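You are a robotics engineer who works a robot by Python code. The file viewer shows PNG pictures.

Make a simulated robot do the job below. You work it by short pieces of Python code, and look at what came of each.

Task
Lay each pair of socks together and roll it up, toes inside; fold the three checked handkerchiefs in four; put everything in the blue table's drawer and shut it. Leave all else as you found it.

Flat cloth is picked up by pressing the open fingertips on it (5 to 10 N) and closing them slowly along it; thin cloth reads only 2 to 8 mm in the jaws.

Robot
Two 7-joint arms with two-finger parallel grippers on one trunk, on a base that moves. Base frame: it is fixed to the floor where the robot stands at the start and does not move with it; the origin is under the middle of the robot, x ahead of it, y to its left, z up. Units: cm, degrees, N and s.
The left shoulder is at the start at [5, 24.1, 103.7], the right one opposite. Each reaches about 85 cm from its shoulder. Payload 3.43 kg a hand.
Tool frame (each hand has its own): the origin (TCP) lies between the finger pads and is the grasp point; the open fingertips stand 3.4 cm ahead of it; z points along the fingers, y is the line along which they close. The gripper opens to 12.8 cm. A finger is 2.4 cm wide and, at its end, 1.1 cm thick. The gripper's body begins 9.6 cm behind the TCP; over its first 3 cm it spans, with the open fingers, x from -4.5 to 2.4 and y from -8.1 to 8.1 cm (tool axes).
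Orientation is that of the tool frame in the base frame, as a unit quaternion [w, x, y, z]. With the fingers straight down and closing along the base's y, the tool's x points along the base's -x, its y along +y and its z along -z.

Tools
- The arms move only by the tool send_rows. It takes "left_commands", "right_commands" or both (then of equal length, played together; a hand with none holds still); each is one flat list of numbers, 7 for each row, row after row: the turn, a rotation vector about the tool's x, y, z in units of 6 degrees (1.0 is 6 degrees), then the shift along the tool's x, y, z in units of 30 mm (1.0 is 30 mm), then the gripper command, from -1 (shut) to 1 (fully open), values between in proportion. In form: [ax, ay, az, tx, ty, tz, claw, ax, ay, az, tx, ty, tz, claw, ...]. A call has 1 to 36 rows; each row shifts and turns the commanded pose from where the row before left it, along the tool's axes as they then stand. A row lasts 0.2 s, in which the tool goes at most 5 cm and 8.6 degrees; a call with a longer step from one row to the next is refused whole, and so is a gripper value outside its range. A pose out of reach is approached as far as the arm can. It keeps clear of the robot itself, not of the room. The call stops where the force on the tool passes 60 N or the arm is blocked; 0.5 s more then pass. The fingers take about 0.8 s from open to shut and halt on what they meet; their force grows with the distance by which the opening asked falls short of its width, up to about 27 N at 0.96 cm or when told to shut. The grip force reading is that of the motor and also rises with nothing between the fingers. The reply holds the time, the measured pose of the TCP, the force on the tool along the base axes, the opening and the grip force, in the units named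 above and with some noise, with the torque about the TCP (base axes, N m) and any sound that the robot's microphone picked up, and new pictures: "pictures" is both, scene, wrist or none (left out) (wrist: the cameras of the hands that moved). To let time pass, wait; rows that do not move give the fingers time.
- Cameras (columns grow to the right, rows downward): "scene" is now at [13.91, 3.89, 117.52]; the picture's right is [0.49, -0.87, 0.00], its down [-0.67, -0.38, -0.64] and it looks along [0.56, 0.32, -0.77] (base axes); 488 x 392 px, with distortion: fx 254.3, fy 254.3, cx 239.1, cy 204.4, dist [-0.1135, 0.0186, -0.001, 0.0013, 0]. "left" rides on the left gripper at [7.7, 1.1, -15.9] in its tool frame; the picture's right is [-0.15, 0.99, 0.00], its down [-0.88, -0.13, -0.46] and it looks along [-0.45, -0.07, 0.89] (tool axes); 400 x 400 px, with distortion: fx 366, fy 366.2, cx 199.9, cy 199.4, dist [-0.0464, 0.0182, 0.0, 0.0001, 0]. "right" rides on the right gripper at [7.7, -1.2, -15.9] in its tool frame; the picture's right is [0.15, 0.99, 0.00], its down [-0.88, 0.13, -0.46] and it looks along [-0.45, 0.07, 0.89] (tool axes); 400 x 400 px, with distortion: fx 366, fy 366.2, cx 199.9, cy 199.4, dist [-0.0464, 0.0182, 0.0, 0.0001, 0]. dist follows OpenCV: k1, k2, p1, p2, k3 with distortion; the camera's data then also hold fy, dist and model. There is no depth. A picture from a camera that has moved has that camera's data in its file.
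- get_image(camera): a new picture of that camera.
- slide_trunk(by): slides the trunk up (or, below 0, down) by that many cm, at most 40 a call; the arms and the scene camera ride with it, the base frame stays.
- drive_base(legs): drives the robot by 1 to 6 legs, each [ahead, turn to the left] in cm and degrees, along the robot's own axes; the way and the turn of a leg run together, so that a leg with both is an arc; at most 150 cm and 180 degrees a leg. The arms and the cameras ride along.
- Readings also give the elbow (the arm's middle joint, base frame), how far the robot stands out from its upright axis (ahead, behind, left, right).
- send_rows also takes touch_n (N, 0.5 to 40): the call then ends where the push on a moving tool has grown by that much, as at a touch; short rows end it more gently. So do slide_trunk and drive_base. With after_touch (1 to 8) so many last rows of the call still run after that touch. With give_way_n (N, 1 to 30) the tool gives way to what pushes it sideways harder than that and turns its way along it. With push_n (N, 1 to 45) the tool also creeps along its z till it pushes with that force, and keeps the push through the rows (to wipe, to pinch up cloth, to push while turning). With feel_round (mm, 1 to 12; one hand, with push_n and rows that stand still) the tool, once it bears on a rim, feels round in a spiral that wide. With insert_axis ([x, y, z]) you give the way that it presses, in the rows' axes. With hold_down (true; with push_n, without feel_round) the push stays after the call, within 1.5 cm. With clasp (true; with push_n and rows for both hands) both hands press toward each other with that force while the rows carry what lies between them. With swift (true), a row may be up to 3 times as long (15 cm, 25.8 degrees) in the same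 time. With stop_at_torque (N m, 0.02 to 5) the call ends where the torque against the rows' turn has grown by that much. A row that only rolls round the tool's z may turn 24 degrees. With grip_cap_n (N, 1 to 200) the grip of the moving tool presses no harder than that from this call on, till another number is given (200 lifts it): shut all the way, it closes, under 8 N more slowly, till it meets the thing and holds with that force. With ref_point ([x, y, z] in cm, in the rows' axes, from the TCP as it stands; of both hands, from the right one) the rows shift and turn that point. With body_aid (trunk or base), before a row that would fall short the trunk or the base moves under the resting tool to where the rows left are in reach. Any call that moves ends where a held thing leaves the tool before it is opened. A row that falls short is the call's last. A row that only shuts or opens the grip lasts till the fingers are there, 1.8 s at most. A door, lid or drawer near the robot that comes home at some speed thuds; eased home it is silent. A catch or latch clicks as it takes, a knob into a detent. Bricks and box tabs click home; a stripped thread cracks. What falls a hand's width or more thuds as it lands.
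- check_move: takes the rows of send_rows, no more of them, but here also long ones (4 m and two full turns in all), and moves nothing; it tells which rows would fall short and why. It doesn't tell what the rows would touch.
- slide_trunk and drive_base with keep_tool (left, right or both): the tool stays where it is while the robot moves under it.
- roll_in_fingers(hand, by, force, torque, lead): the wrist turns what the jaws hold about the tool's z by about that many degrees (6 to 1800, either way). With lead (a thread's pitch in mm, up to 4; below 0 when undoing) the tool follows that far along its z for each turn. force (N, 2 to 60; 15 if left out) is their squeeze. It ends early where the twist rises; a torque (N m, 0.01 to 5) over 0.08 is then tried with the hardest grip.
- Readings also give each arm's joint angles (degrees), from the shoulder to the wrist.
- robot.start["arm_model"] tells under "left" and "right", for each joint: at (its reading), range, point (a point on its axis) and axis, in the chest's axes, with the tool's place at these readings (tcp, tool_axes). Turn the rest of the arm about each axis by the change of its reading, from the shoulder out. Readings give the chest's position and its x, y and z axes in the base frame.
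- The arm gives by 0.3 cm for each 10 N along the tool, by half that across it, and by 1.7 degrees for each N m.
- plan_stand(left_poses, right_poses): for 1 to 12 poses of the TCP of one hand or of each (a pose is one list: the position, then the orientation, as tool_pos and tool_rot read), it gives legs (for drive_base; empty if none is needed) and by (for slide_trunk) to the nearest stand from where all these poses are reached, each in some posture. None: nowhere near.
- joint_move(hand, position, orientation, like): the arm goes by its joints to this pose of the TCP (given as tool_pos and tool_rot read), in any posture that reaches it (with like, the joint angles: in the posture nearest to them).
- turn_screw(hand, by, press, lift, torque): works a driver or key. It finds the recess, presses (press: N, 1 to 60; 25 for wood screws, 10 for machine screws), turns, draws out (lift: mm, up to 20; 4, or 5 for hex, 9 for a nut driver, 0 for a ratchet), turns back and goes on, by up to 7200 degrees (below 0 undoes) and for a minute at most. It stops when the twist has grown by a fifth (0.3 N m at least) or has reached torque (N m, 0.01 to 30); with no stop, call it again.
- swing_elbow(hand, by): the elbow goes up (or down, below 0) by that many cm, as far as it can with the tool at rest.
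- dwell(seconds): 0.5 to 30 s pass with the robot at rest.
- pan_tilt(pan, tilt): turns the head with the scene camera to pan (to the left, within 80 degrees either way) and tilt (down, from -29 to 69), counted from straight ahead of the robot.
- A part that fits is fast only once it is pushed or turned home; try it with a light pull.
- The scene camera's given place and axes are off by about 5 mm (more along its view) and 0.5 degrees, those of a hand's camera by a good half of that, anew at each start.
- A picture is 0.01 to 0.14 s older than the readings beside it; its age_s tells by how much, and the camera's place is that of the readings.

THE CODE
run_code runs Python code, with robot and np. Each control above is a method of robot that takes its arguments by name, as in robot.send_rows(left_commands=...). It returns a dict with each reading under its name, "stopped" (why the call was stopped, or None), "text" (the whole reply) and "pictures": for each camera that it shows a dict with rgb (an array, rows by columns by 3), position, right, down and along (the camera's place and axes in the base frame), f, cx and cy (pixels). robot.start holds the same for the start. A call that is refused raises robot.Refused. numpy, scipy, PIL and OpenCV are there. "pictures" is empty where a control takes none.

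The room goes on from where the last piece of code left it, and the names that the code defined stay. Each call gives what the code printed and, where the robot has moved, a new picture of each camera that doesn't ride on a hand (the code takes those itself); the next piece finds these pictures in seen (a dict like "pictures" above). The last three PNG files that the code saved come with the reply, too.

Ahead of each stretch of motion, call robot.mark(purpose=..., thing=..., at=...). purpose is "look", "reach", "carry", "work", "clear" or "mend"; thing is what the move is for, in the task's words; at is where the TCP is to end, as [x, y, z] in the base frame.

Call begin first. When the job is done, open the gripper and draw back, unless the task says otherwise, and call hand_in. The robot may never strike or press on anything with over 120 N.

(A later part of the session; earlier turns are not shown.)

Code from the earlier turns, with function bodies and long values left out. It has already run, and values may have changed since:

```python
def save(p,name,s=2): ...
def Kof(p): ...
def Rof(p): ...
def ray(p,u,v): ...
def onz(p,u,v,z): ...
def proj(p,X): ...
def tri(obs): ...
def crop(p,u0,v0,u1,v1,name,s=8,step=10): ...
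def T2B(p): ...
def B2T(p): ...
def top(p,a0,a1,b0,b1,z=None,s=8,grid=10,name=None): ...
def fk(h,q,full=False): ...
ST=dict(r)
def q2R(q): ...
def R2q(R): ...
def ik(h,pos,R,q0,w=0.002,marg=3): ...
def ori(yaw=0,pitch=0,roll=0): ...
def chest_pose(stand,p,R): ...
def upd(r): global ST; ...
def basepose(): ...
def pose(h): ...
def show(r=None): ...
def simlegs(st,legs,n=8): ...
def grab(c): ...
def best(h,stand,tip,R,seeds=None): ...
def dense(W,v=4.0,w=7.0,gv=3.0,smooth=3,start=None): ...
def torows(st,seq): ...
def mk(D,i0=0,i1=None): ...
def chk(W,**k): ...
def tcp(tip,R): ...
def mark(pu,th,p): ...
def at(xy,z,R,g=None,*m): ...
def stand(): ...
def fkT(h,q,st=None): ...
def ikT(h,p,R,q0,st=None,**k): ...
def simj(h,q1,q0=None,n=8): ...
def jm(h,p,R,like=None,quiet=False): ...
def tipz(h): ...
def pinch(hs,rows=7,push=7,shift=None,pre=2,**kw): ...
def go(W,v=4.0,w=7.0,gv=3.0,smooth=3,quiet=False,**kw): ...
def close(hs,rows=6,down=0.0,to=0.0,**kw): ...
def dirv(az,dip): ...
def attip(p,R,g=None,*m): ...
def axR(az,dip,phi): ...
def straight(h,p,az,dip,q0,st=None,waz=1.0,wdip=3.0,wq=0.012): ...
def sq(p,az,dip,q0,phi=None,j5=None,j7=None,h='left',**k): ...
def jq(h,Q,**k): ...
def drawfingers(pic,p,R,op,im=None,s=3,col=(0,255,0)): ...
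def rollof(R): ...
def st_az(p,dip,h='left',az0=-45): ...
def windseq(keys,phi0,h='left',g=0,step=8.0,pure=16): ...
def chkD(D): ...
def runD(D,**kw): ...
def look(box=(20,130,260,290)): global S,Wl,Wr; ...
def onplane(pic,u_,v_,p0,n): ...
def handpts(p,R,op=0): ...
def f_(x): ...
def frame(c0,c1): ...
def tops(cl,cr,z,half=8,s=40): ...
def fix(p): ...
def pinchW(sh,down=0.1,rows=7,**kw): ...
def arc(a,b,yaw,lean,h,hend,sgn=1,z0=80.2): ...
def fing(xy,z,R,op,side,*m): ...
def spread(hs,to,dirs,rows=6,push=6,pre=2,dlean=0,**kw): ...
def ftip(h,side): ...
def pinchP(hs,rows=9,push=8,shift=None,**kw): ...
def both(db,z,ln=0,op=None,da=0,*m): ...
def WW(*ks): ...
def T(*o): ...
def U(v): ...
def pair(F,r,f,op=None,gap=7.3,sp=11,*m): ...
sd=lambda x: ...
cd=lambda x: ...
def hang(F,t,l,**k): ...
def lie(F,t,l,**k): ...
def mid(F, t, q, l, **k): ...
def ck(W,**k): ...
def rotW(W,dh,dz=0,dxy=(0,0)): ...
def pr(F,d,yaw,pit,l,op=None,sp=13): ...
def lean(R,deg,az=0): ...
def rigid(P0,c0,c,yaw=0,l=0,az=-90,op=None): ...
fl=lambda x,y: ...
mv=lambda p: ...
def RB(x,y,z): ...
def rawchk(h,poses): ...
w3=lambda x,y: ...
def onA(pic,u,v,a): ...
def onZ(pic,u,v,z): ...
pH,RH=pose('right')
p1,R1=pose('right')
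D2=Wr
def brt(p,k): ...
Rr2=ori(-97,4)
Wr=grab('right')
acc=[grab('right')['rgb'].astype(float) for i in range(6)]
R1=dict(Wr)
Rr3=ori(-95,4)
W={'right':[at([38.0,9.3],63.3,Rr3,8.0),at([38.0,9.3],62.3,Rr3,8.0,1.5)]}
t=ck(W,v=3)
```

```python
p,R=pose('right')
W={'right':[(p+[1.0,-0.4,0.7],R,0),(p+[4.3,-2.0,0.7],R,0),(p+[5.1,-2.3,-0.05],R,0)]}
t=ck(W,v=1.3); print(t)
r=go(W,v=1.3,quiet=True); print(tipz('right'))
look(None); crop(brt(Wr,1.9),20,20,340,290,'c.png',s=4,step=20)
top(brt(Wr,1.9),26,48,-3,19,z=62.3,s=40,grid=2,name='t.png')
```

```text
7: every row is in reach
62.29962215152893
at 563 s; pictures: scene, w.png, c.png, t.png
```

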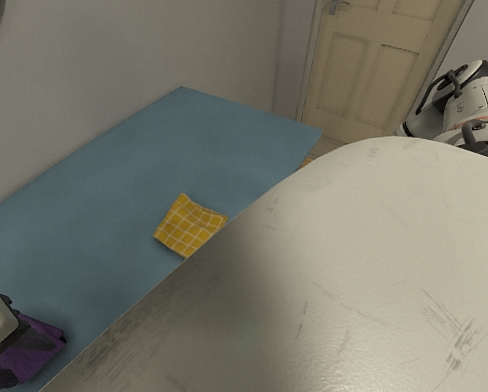

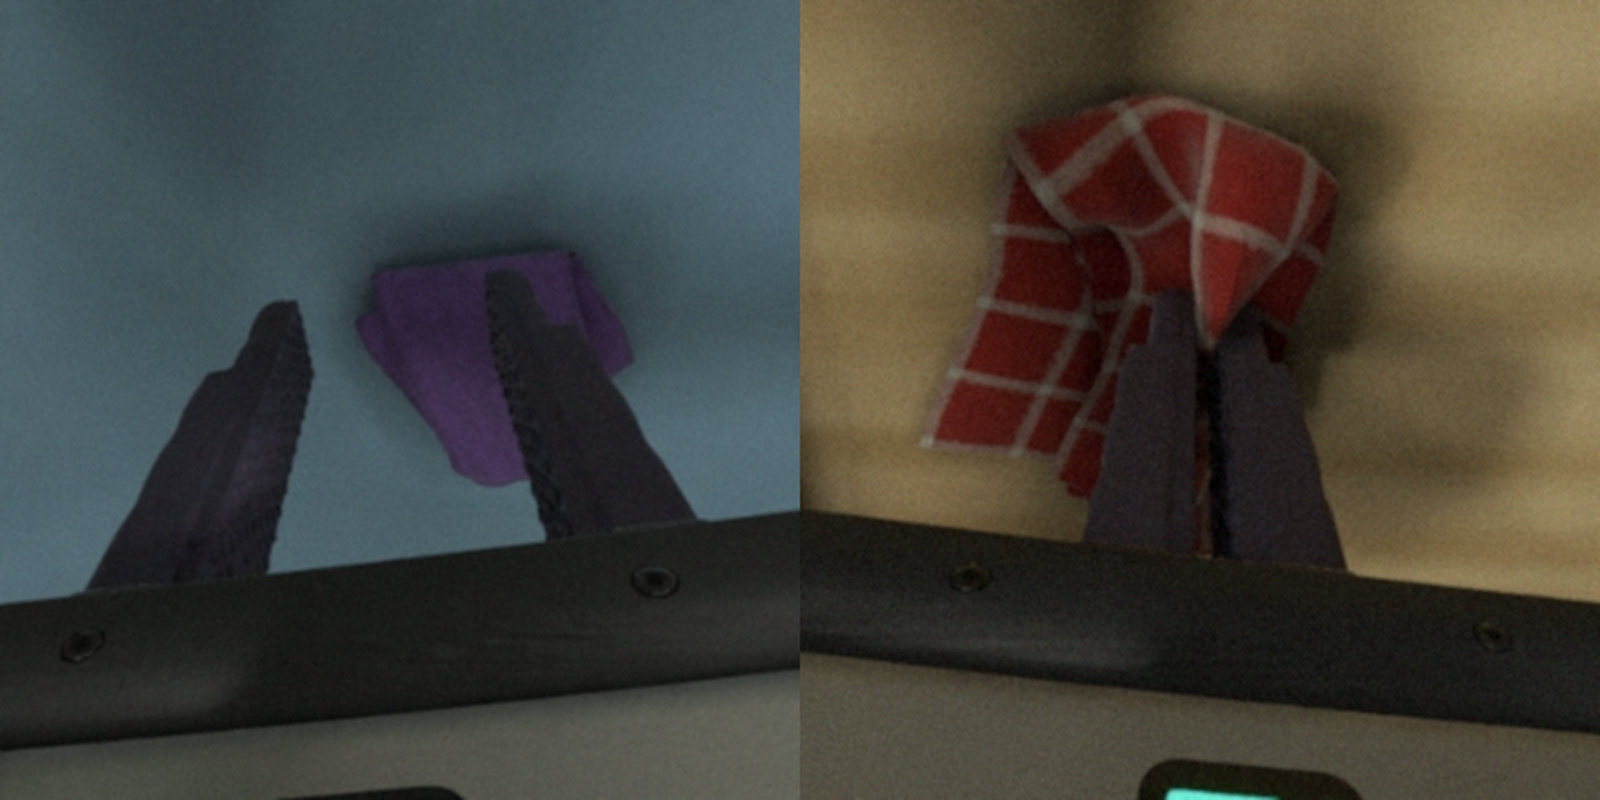

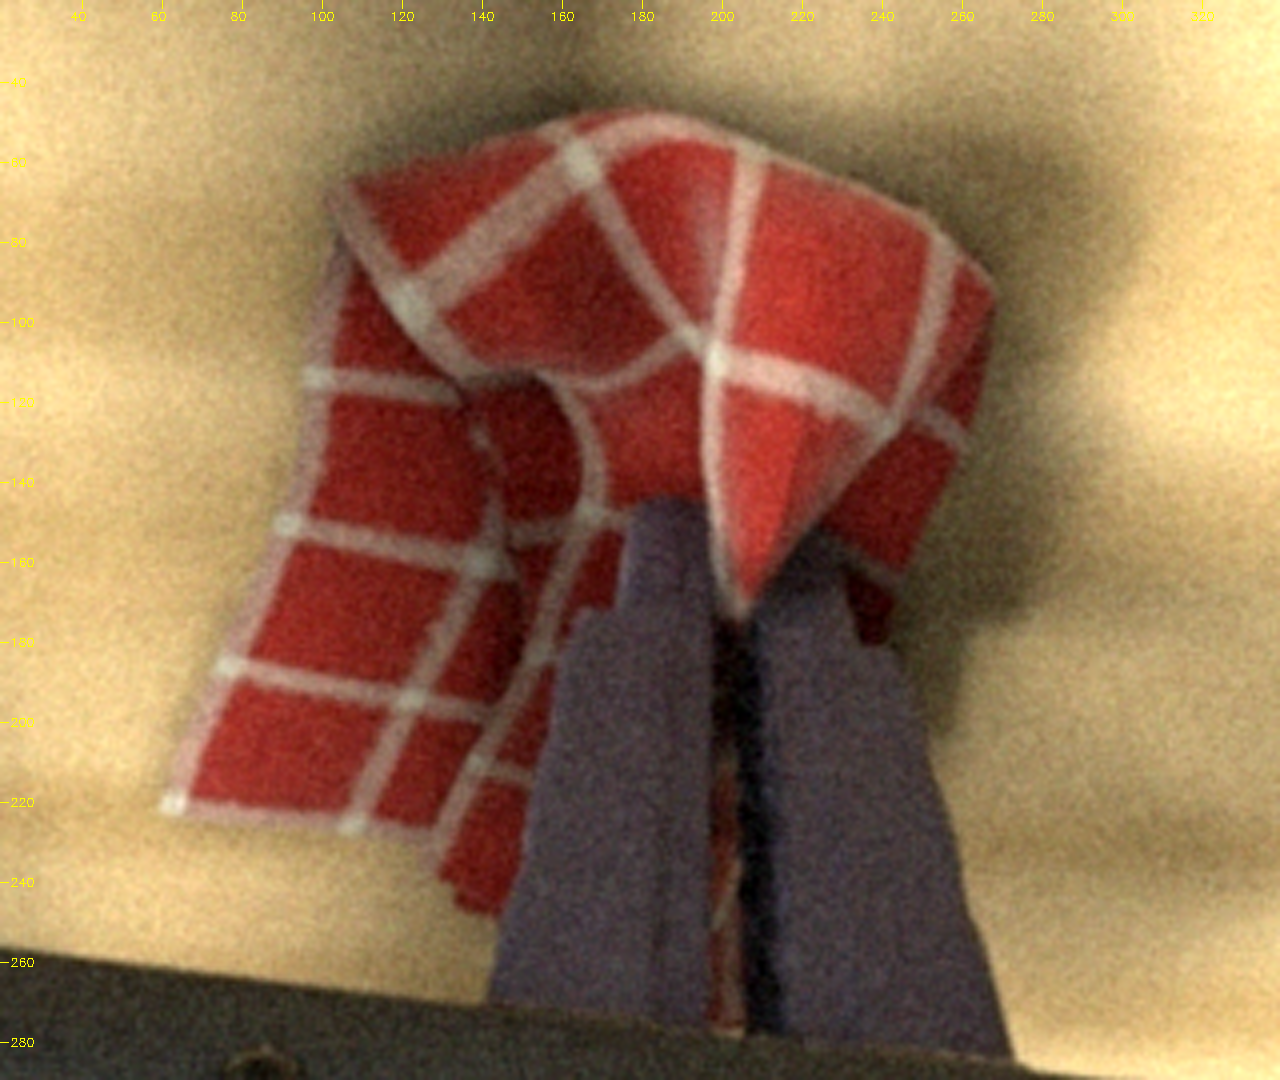

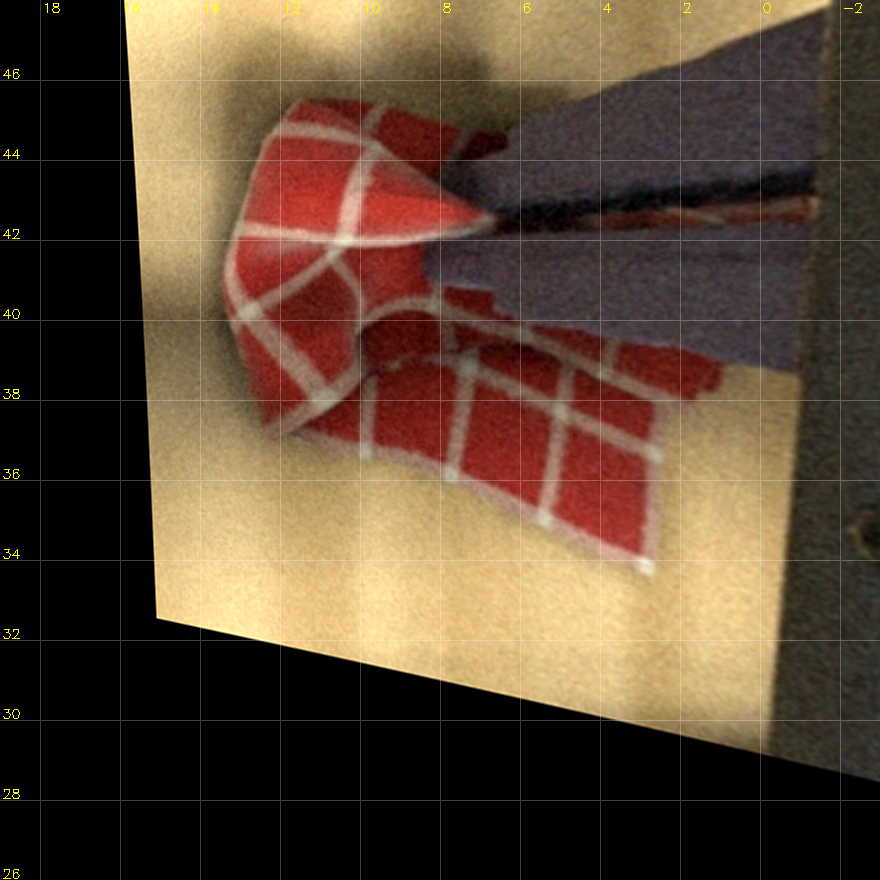

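```python
r=spread(['right'],8.4,{'right':np.array([-1.0,0.09+0.35])},rows=9,push=6)
print(tipz('right')); Wr=grab('right'); crop(brt(Wr,1.9),10,20,370,290,'c.png',s=3,step=20)
p,R=pose('right')
W={'right':[(p+[0,0,1.8],R,8.4,1.5),at([41,8.5],73,ori(-93,0),8.4)]}
mark('clear','red handkerchief',W['right'][-1][0])
r=go(W,v=3); 
def avg(c,n=5,k=1.0):
    ps=[grab(c) for i in range(n)]; d=dict(ps[-1]); d['rgb']=np.clip(np.mean([x['rgb'].astype(float) for x in ps],0)*k,0,255).astype(np.uint8); return d
R2=avg('right',5,1.9)
save(R2['rgb'],'r.png',2)
top(R2,26,50,-8,19,z=62.5,s=36,grid=2,name='t.png')
```

```text
t 566.0 stopped None base [29.34 61.2  -8.  ] zc 118.76
  left [66.63 66.15 96.5 ] z [ 0.22 -0.02 -0.97] y [ 0.08  1.   -0.01] open 5.08 gf 0.0 F [-0.89  2.7   0.4 ] q [88.9, 34.1, -87.4, 130.2, 77.6, -93.9, 98.7]
  right [38.61  9.02 65.69] z [-0.01 -0.07 -1.  ] y [ 1.   -0.09 -0.  ] open 8.41 gf 0.0 F [3.09 0.53 6.4 ] q [49.0, 89.8, -118.8, 105.6, -133.0, 28.1, -47.5]
  > right joints allow a turn about the tool's z of: [220.0, -120.0]
right torque [-0.2   0.69  0.14]
62.22868030091067
t 567.9 stopped None base [29.34 61.2  -8.  ] zc 118.76
  left [66.63 66.11 96.51] z [ 0.23 -0.02 -0.97] y [ 0.08  1.   -0.  ] open 5.08 gf 0.1 F [-0.93  2.61  0.5 ] q [88.9, 34.0, -87.4, 130.2, 77.6, -93.9, 98.7]
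  right [40.82  8.48 76.24] z [ 0.  0. -1.] y [ 1.   -0.05  0.  ] open 8.44 gf 0.0 F [-0.52  1.16 -2.1 ] q [51.7, 106.9, -103.1, 117.3, -106.4, 40.9, -78.3]
  > right joints allow a turn about the tool's z of: [250.0, -90.0]
at 568 s; pictures: scene, c.png, r.png, t.png
```

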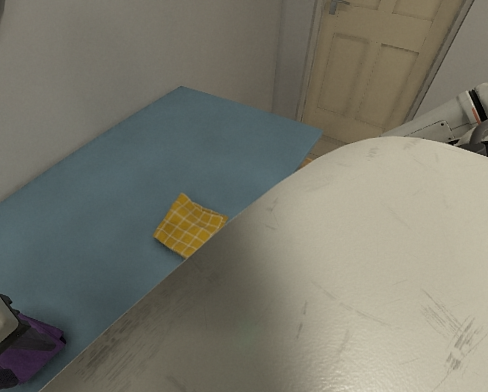

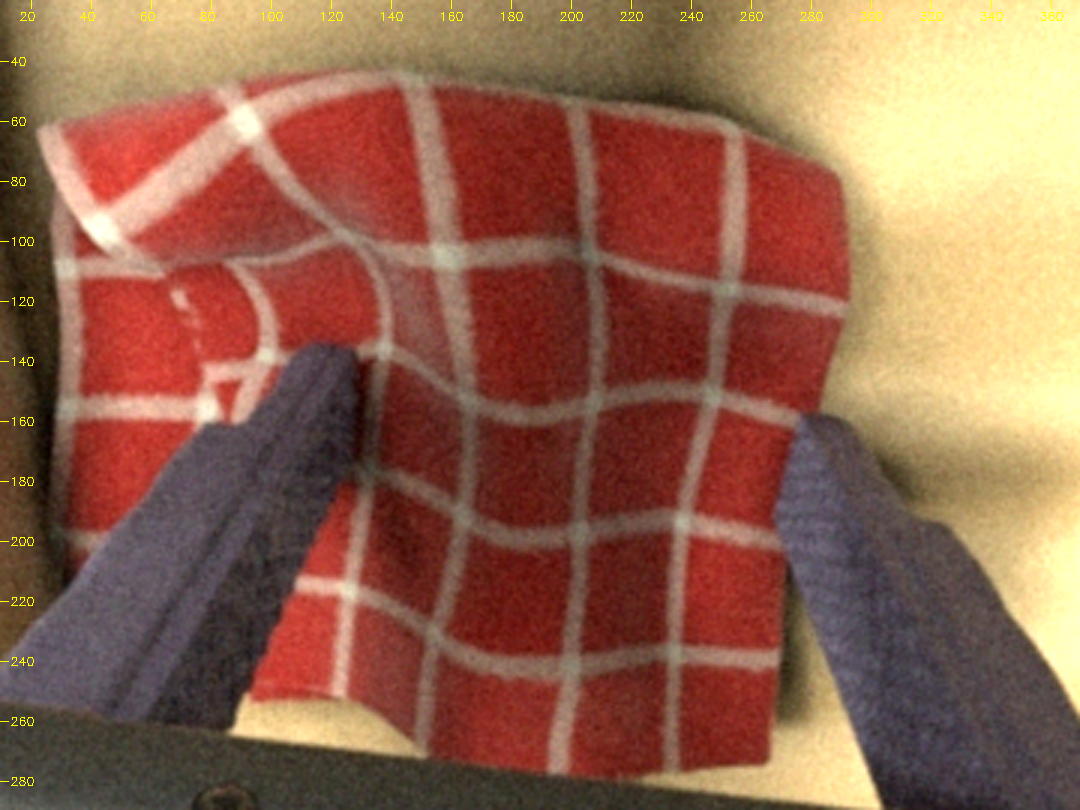

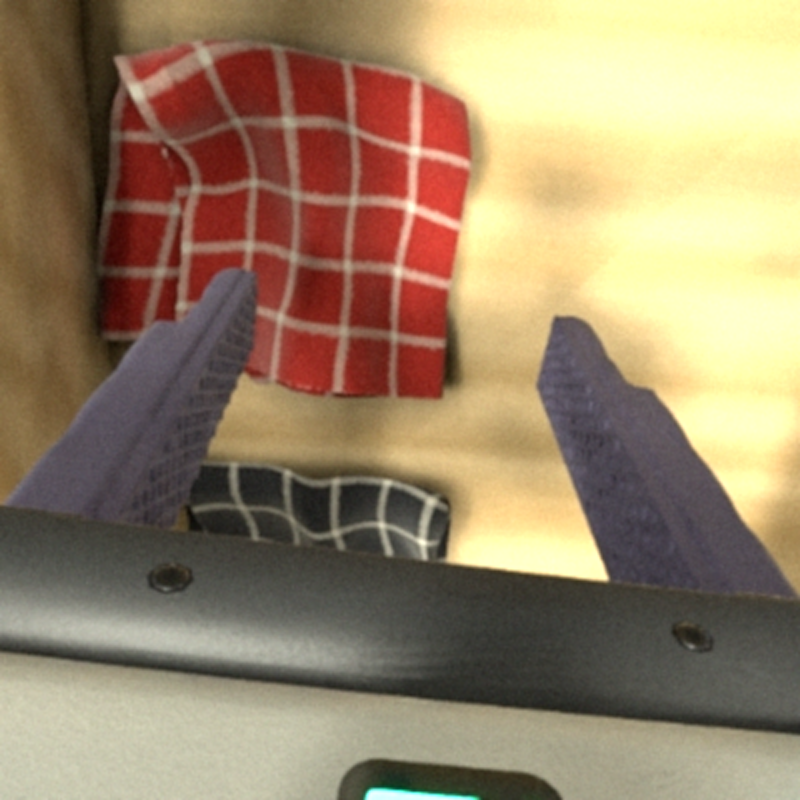

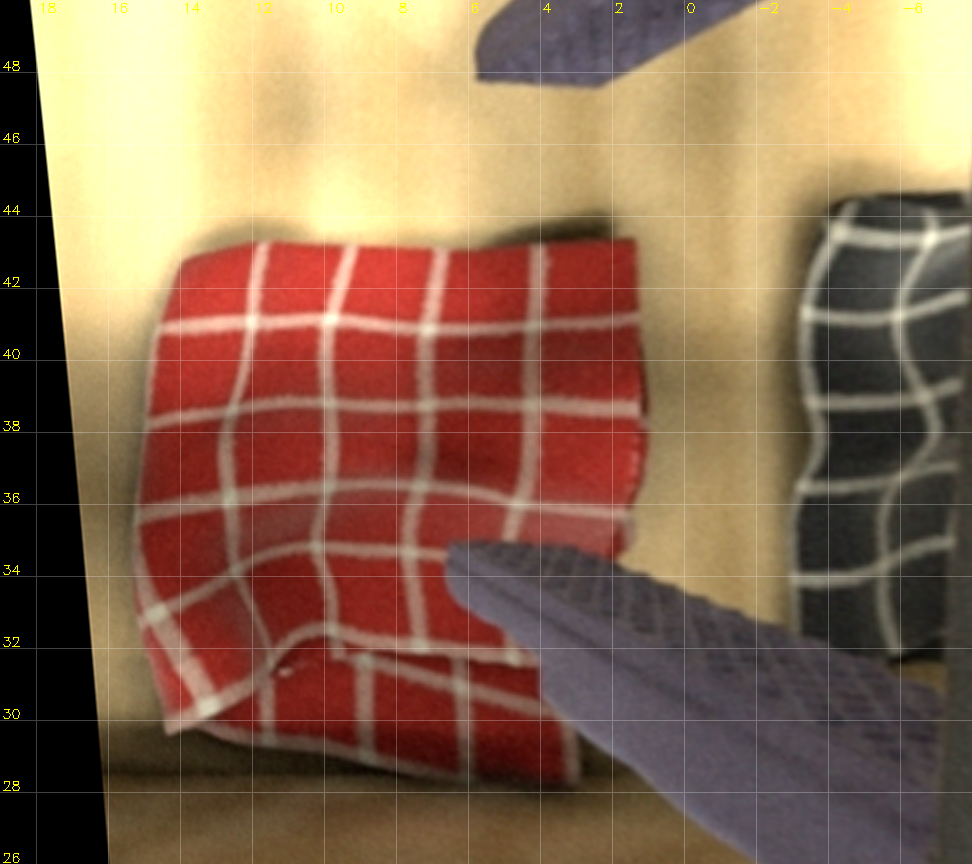

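```python
Rr4=lean(ori(-92,0),1.2,180)   # far fingertip a little lower
print(Rr4[:,1],Rr4[:,2])
c=np.array([36.8,7.2])
W={'right':[attip([c[0],c[1],64.0],Rr4,5.7),attip([c[0],c[1],62.45],Rr4,5.7,2)]}
t=ck(W,v=3); print(t)
if 'every' in t:
    mark('mend','red handkerchief',W['right'][-1][0])
    r=go(W,v=3,quiet=True); print(ftip('right',1),ftip('right',-1),B2T(ST['right_ft_force']),B2T(ST['right_torque']))
    Wr=grab('right'); crop(brt(Wr,1.9),10,20,370,290,'c2.png',s=3,step=20)
    if not r['bad']:
        r=spread(['right'],7.9,{'right':np.array([-0.8,0.03])},rows=5,push=9,pre=3)
        print(ftip('right',1),ftip('right',-1))
        Wr=grab('right'); crop(brt(Wr,1.9),10,20,370,290,'c.png',s=3,step=20)
        top(brt(Wr,1.9),26,48,-3,19,z=62.4,s=40,grid=2,name='t.png')
```

```text
[ 1.   -0.03 -0.02] [-0.02  0.   -1.  ]
8: every row is in reach
[40.01  7.07 62.4 ] [33.57  7.28 62.53] [-0.78 -0.35  1.6 ] [ 0.1  -0.11  0.02]
t 572.4 stopped None base [29.34 61.2  -8.  ] zc 118.76
  left [66.62 66.18 96.5 ] z [ 0.22 -0.02 -0.97] y [ 0.08  1.   -0.01] open 5.08 gf 0.0 F [-1.    2.42  0.8 ] q [88.9, 34.1, -87.4, 130.2, 77.6, -93.9, 98.7]
  right [36.16  7.2  65.66] z [-0.01 -0.01 -1.  ] y [ 1.   -0.03 -0.01] open 7.86 gf 0.1 F [1.39 0.54 9.9 ] q [42.7, 92.1, -114.8, 101.0, -117.1, 20.9, -68.3]
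  > right joints allow a turn about the tool's z of: [240.0, -100.0]
right torque [ 0.03 -0.22  0.16]
[40.46  7.03 62.22] [31.8   7.32 62.3 ]
at 572 s; pictures: scene, c2.png, c.png, t.png
```

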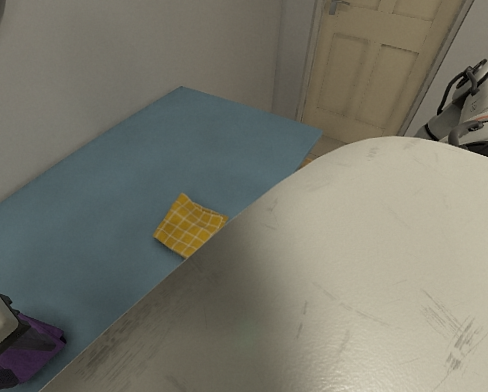

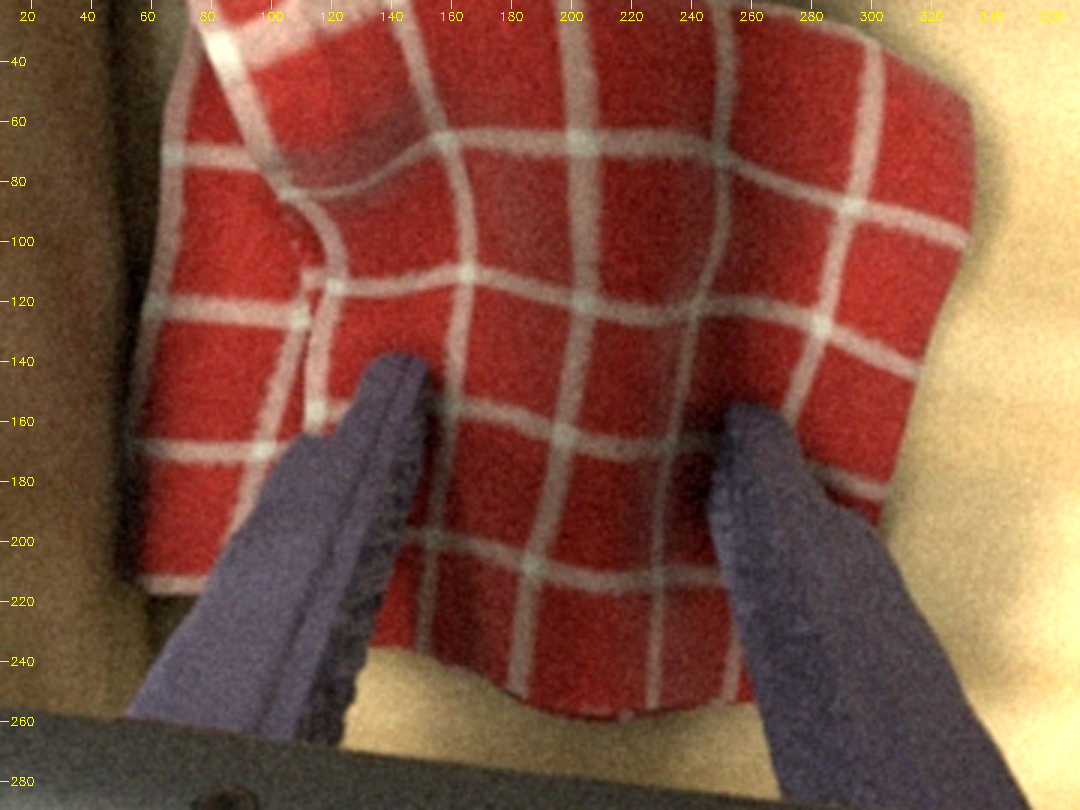

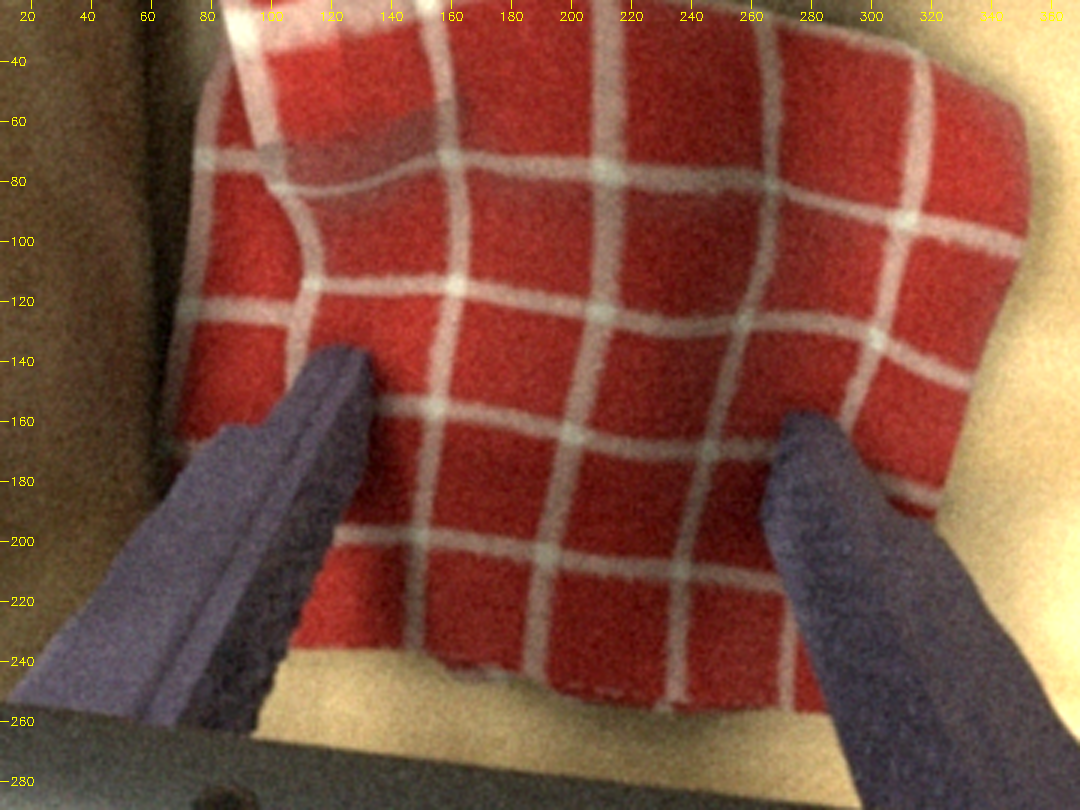

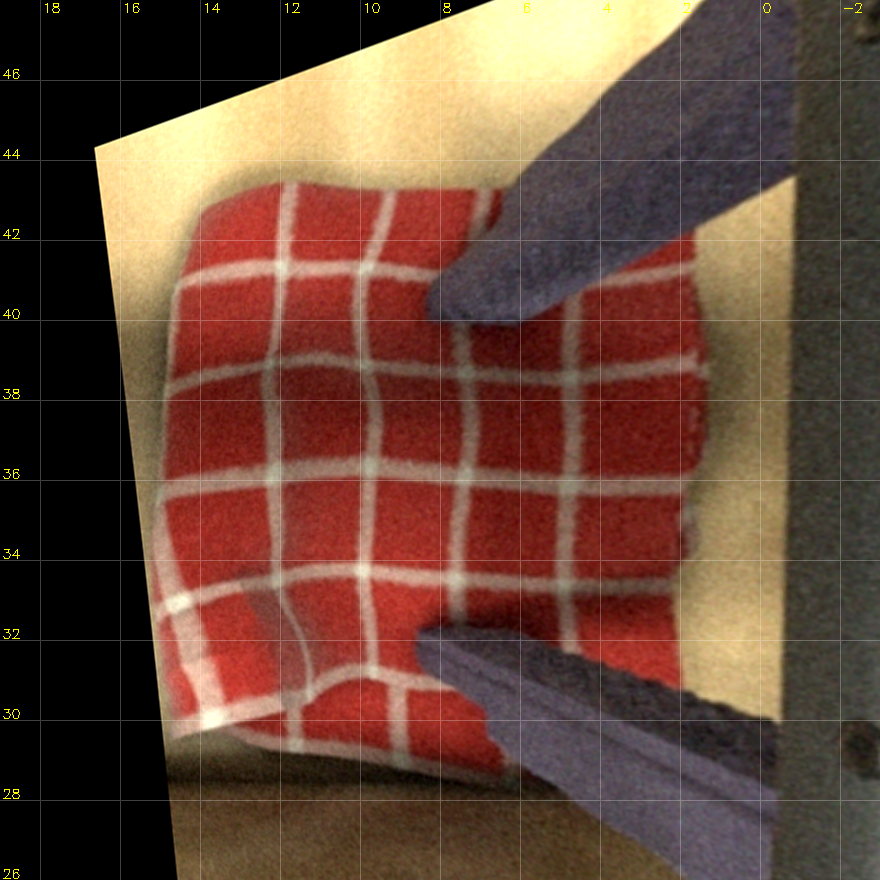

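```python
Ry=ori(-90,0)
Ro=ori(-50,0)
W={'right':[(pose('right')[0]+[0,0,1.8],None,7.9,1.5),at([40,7.5],76,ori(-91,0),8.4),at([50,8],86.5,Ry,8.6),at([61,20],88,Ry,8.6),at([68,32],86.5,Ry,8.6)],
   'left':[None,(np.array([69,73,96.]),ori(-17,8),7),(np.array([72,82,95.]),ori(-32,4),9),(np.array([75,90,94.]),ori(-45,0),11),at([76,93.5],89,Ro,12)]}
print(ck(W))
# later stand
for hd in (-50,-58,-65):
    st=(29.34,61.2,hd,118.7)
    print(hd)
    for h,P,Rr_,q0_ in [('right',[38,28,65.5],ori(-90,0),[90,90,-105,90,-90,70,0]),('right',[38,22,80],ori(-90,0),[90,90,-105,90,-90,70,0]),
                   ('left',[51,14,66],ori(0,0,-12),ST['left_joint angles']),('left',[51,25,66],ori(0,0,-5),ST['left_joint angles']),('left',[51,14,66],ori(-90,15),ST['left_joint angles']),
                   ('left',[78,69.5,83.5],ori(-75,0),ST['left_joint angles']),('left',[78,69.5,90],ori(-75,0),ST['left_joint angles']),('right',pH,RH,[24,92,-147,92,-95,-61,-96]),('right',p1,RH,[24,92,-147,92,-95,-61,-96])]:
        q,e1,e2=ikT(h,P,Rr_,q0_,st=st); print('  ',h,np.round(P,1),q.round(0),round(e1,1),round(e2,1))
```

```text
18: every row is in reach
-50
   right [38.  28.  65.5] [  68.   31. -124.  105. -126.   55.  -49.] 0.0 0.0
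   right [38 22 80] [  85.   45. -115.  119. -108.   67.  -62.] 0.0 0.0
   left [51 14 66] [ 54. -20. -90.  28.  58. -53. 106.] 0.8 2.1
   left [51 25 66] [ 55.  -3. -98.  62.  57. -66. 124.] 0.0 0.0
   left [51 14 66] [ 53. -20. -90.  28.  57. -51.  17.] 0.3 0.7
   left [78.  69.5 83.5] [  73.  102. -102.  130.   74.  -66.    6.] 0.0 0.0
   left [78.  69.5 90. ] [ 82. 107. -95. 134.  83. -79.   2.] 0.0 0.0
   right [52.2  6.3 71.9] [  78.   34. -123.   73.  -78.   22. -108.] 0.0 0.0
   right [20.6  6.3 72. ] [  57.   83. -106.   95.  -61.   23. -157.] 0.0 0.0
-58
   right [38.  28.  65.5] [  68.   23. -123.   98. -121.   56.  -56.] 0.0 0.0
   right [38 22 80] [  84.   35. -113.  111. -105.   68.  -68.] 0.0 0.0
   left [51 14 66] [ 57. -10. -95.  39.  62. -55. 116.] 0.0 0.0
   left [51 25 66] [ 55.   8. -96.  72.  55. -67. 131.] 0.0 0.0
   left [51 14 66] [  60.   -7. -104.   45.   65.  -50.   32.] 0.0 0.0
   left [78.  69.5 83.5] [  69.  116. -104.  133.   73.  -60.    3.] 0.0 0.0
   left [78.  69.5 90. ] [ 81. 123. -97. 137.  83. -76.  -2.] 0.0 0.0
   right [52.2  6.3 71.9] [  74.   22. -116.   61.  -73.   28. -118.] 0.0 0.0
   right [20.6  6.3 72. ] [  64.   72. -108.   90.  -67.   28. -152.] 0.0 0.0
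-65
   right [38.  28.  65.5] [  68.   15. -122.   93. -117.   56.  -63.] 0.0 0.0
   right [38 22 80] [  84.   26. -111.  105. -102.   69.  -73.] 0.0 0.0
   left [51 14 66] [ 57.   3. -94.  53.  58. -57. 125.] 0.0 0.0
   left [51 25 66] [ 53.  16. -95.  80.  53. -67. 137.] 0.0 0.0
   left [51 14 66] [  62.    4. -106.   57.   62.  -50.   43.] 0.0 0.0
   left [78.  69.5 83.5] [  65.  127. -107.  134.   74.  -54.    1.] 0.0 0.0
   left [78.  69.5 90. ] [ 79. 136. -99. 139.  83. -74.  -7.] 0.0 0.0
   right [52.2  6.3 71.9] [  71.   11. -112.   49.  -69.   34. -128.] 0.0 0.0
   right [20.6  6.3 72. ] [  68.   62. -109.   85.  -67.   32. -152.] 0.0 0.0
at 572 s; pictures: scene
```

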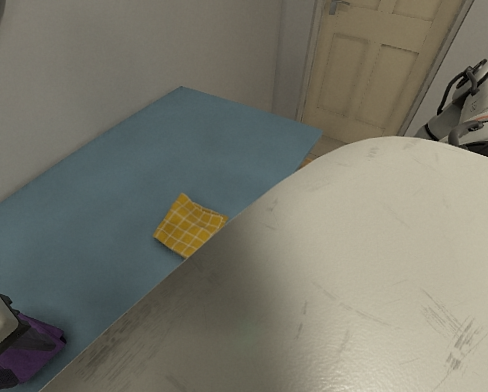

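```python
mark('reach','yellow handkerchief and orange socks',at([69,35],80.3,Ry)[0])
r=go(W)
r2=upd(robot.pan_tilt(pan=5,tilt=50))
look(None)
Y0=avg('right',4,1.3); O0=avg('left',4,1.6)
top(Y0,56,82,18,44,z=80.6,s=30,grid=2,name='t.png')
top(O0,64,90,80,106,z=82,s=30,grid=2,name='t2.png')
```

```text
t 576.4 stopped None base [29.34 61.2  -8.  ] zc 118.72
  left [76.02 93.44 92.39] z [-0. -0. -1.] y [ 0.77  0.64 -0.  ] open 12.01 gf 0.0 F [0.35 1.47 0.6 ] q [83.4, 73.8, -87.2, 107.4, 87.3, -87.1, -8.4]
  right [68.09 31.92 89.37] z [-0.01  0.   -1.  ] y [ 1.   -0.   -0.01] open 8.58 gf 0.1 F [-1.7  -0.53  0.9 ] q [65.5, 52.0, -70.5, 111.1, -103.3, 95.5, -41.9]
  > left joints allow a turn about the tool's z of: [160.0, -180.0]
  > right joints allow a turn about the tool's z of: [220.0, -130.0]
at 578 s; pictures: scene, w.png, t.png, t2.png
```

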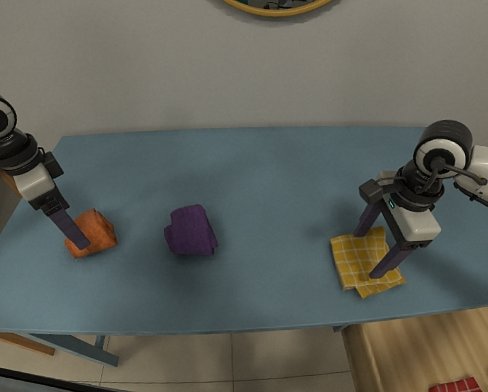

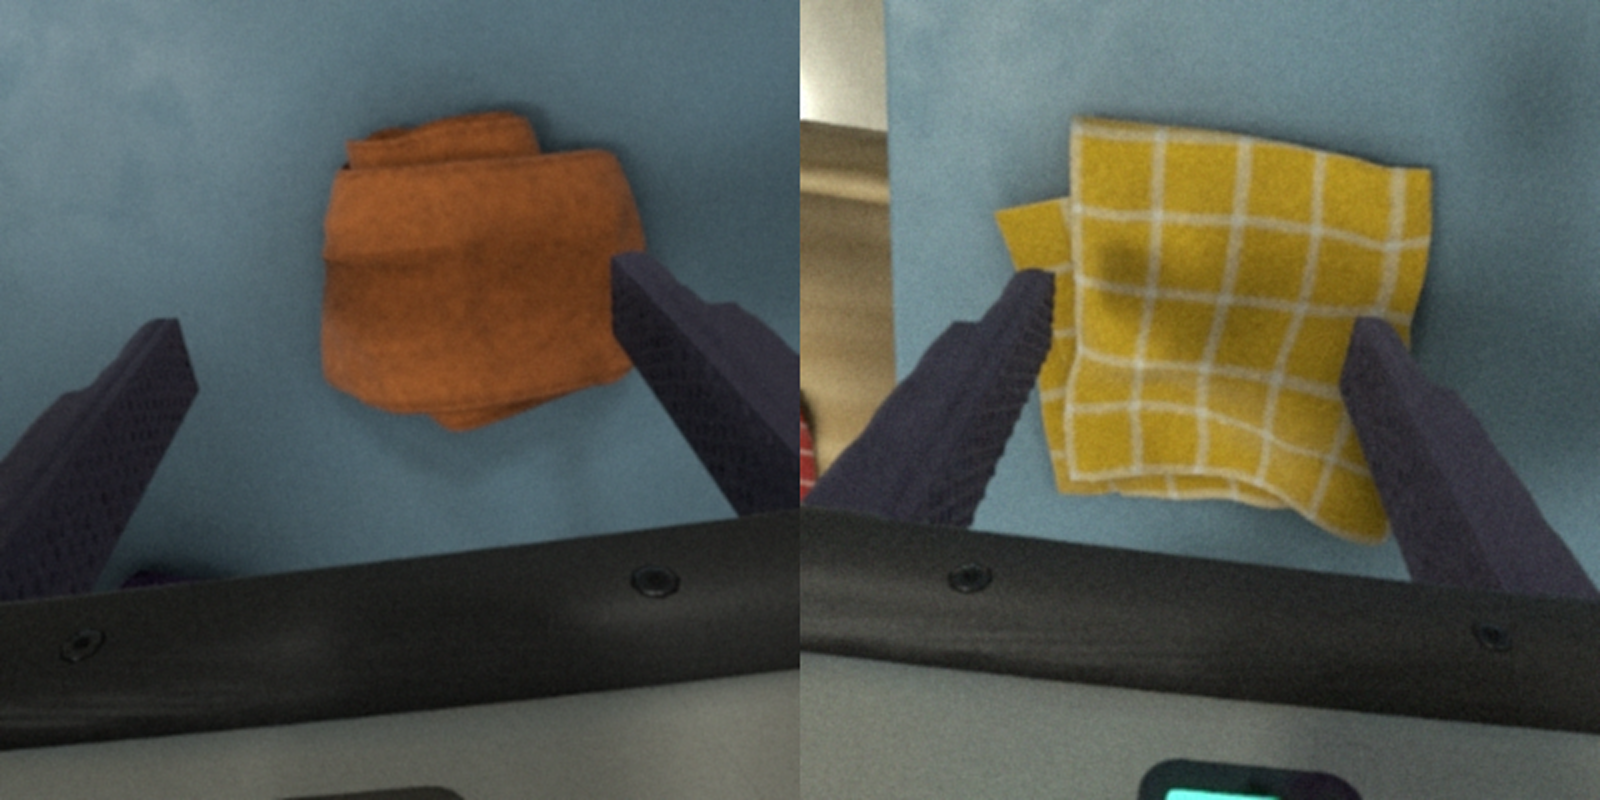

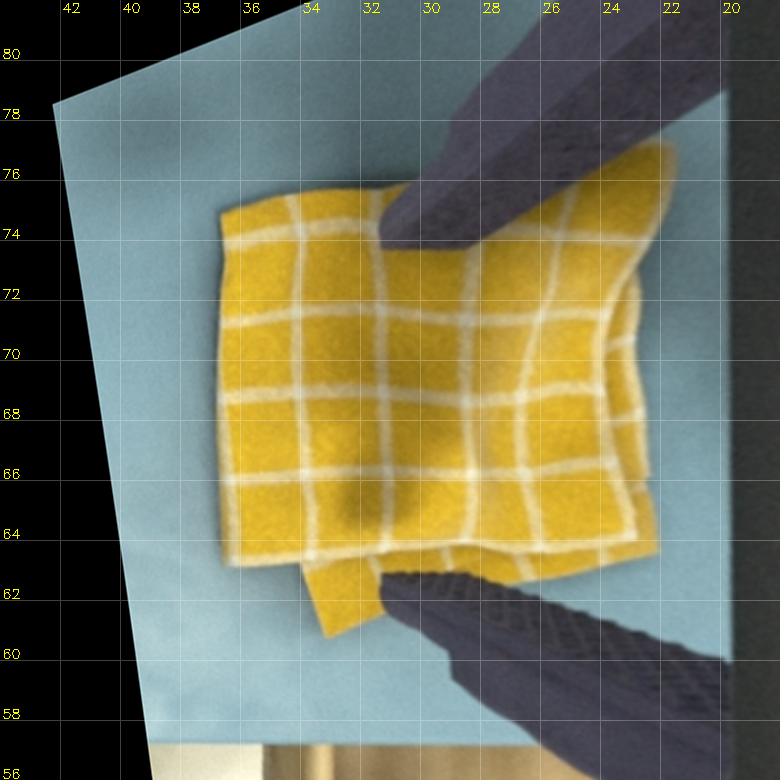

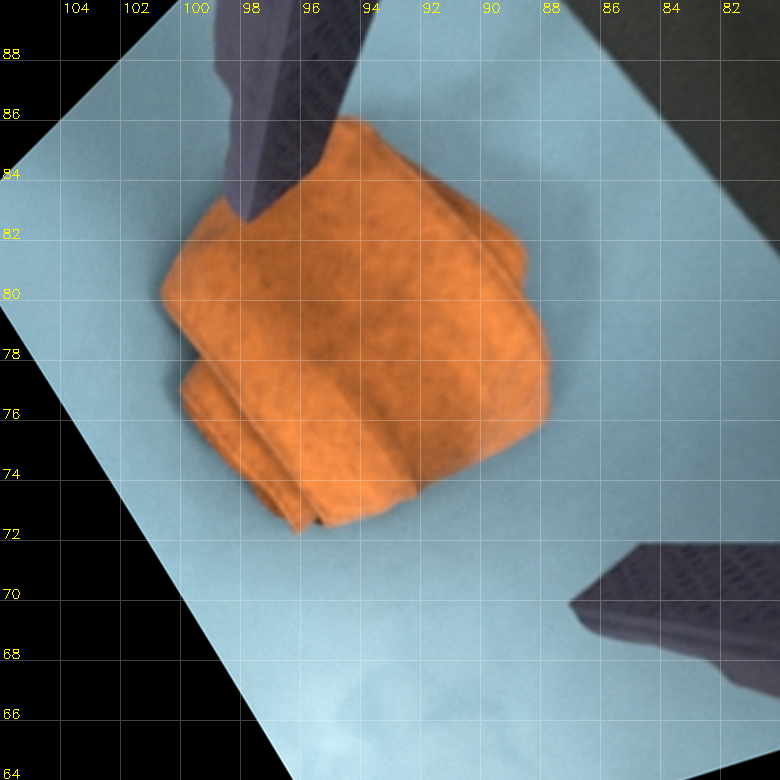

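```python
S0=avg('scene',8,1.5)
crop(S0,55,195,130,268,'c.png',s=13,step=10)
crop(S0,155,195,230,268,'c2.png',s=13,step=10)
crop(avg('left',8,1.7),140,40,340,230,'c3.png',s=5,step=20)
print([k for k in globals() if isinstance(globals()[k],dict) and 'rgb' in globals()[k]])
```

```text
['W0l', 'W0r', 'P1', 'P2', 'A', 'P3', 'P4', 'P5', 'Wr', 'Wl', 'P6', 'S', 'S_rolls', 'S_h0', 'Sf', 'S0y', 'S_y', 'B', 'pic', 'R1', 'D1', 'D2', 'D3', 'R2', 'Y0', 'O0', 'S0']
at 578 s; pictures: c.png, c2.png, c3.png
```

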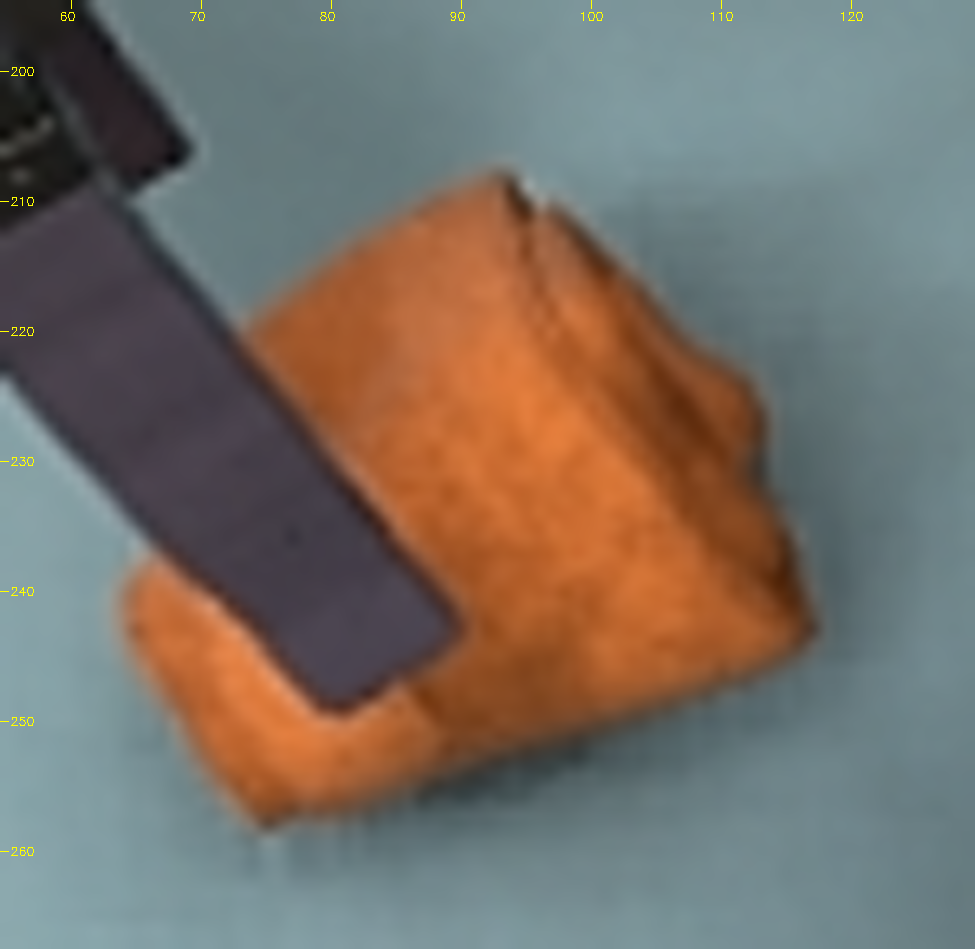

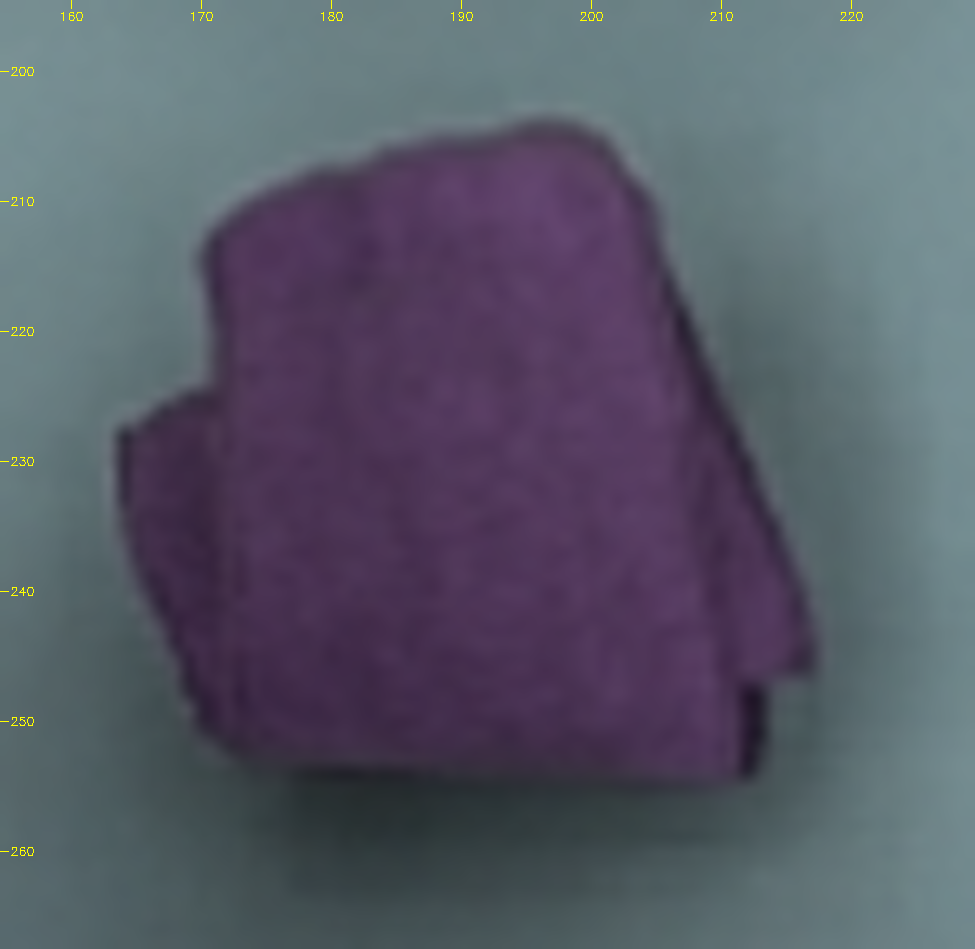

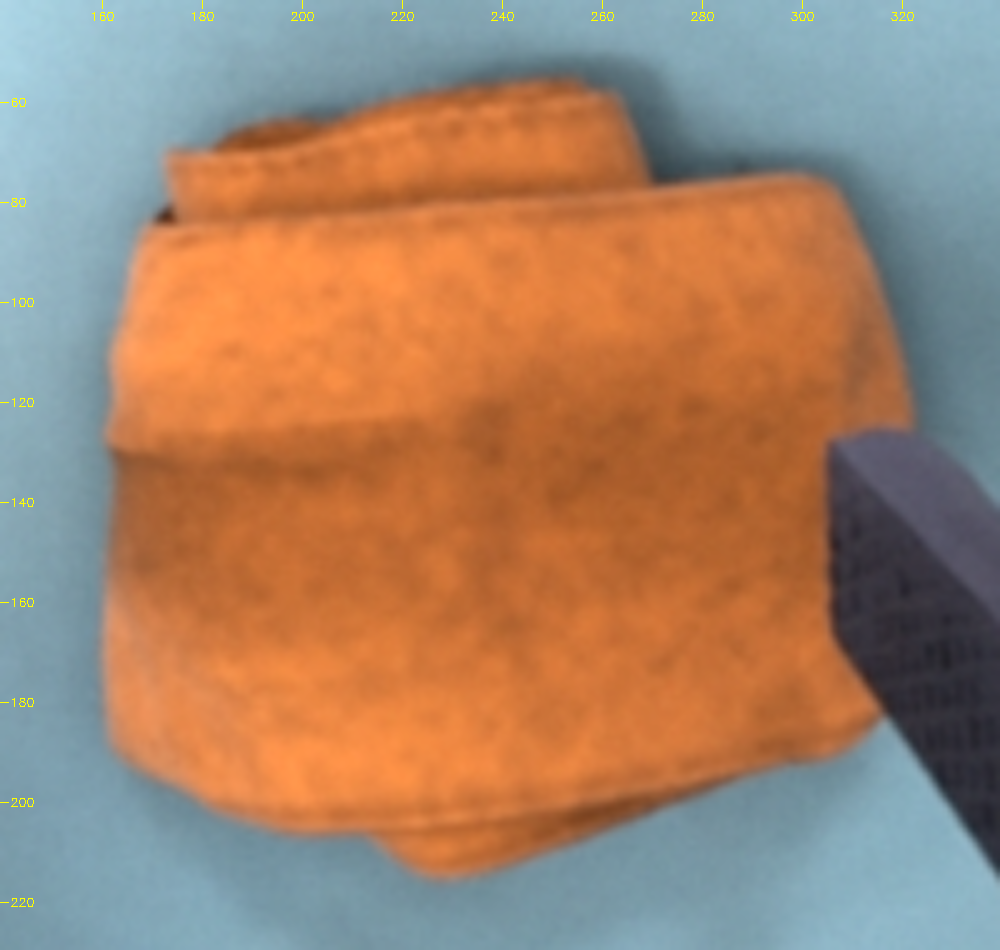

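```python
Sf0=fix(S0)
for nm,(u,v) in {'near1':(161,130),'near2':(161,185),'near0':(168,87),'far1':(322,125),'far0':(305,77),'far2':(316,183),'top':(240,58),'topband':(240,79),'bot':(230,214),'botband':(240,203)}.items():
    print(nm,onZ(O0,u,v,81.8)[:2],onZ(O0,u,v,83)[:2])
print(T((Sf0,117.5,243),(O0,162,188)),T((Sf0,93,207.5),(O0,316,183)),T((Sf0,75,258.5),(O0,168,86)))
```

```text
near1 [73.57 91.92] [73.5  92.29]
near2 [75.77 87.96] [75.6  88.51]
near0 [72.48 94.92] [72.45 95.16]
far1 [83.54 98.56] [83.02 98.63]
far0 [ 80.29 100.58] [ 79.92 100.57]
far2 [86.22 94.65] [85.58 94.9 ]
top [75.71 99.21] [75.54 99.25]
topband [76.5  98.05] [76.3  98.15]
bot [81.95 88.65] [81.5  89.17]
botband [82.07 89.95] [81.61 90.41]
(array([76.2, 87.3, 81. ]), [0.13, 0.13]) (array([85.3, 95. , 83.7]), [0.07, 0.07]) (array([72. , 95.4, 82.6]), [0.52, 0.52])
at 578 s; pictures: none, as the robot has not moved
```

```python
Ro=ori(-55,0); Ry=ori(-90,0)
W={'right':[attip([69.3,33.7,83.5],Ry,8.0),attip([69.4,33.9,81.3],Ry,8.0),attip([69.4,33.9,80.35],Ry,8.0,1.5)],
   'left':[attip([79.1,94.3,85.5],Ro,12.8),attip([79.1,94.3,82],Ro,12.8,2),attip([79.1,94.3,80.4],Ro,12.8)]}
t=ck(W,v=2.5); print(t)
if 'every' in t:
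    r=go(W,v=2.5)
    if not r['bad']:
        r=pinchP(['right'],rows=9,push=9,shift={'right':np.array([0,-0.95])})
    look(None); crop(brt(Wr,1.4),40,40,360,290,'c.png',s=4,step=20)
    top(brt(Wr,1.4),58,80,19,41,z=80.4,s=40,grid=2,name='t.png')
```

```text
8: every row is in reach
t 580.1 stopped None base [29.34 61.2  -8.  ] zc 118.62
  left [79.1  94.34 83.8 ] z [ 0.    0.01 -1.  ] y [0.82 0.58 0.01] open 12.7 gf 0.1 F [-0.12  0.8   0.  ] q [77.2, 67.6, -93.9, 96.1, 82.9, -74.9, -17.2]
  right [69.43 33.86 83.74] z [ 0.01  0.   -1.  ] y [1.   0.   0.01] open 7.95 gf 0.0 F [-0.28  2.89  1.  ] q [60.9, 47.3, -74.0, 106.4, -110.3, 89.4, -41.5]
  > left joints allow a turn about the tool's z of: [150.0, -190.0]
  > right joints allow a turn about the tool's z of: [230.0, -130.0]
t 583.0 stopped None base [29.34 61.2  -8.  ] zc 118.62
  left [79.06 94.37 83.84] z [ 0.    0.01 -1.  ] y [0.82 0.58 0.01] open 12.7 gf 0.1 F [-0.24  1.06 -0.3 ] q [77.2, 67.6, -93.9, 96.2, 82.9, -75.0, -17.2]
  right [69.58 32.95 83.8 ] z [ 0.01  0.   -1.  ] y [1.   0.   0.01] open 1.1 gf 27.0 F [0.94 4.14 8.5 ] q [60.7, 48.7, -73.7, 106.3, -110.2, 88.6, -43.1]
  > right joints allow a turn about the tool's z of: [230.0, -130.0]
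at 583 s; pictures: scene, w.png, c.png, t.png
```

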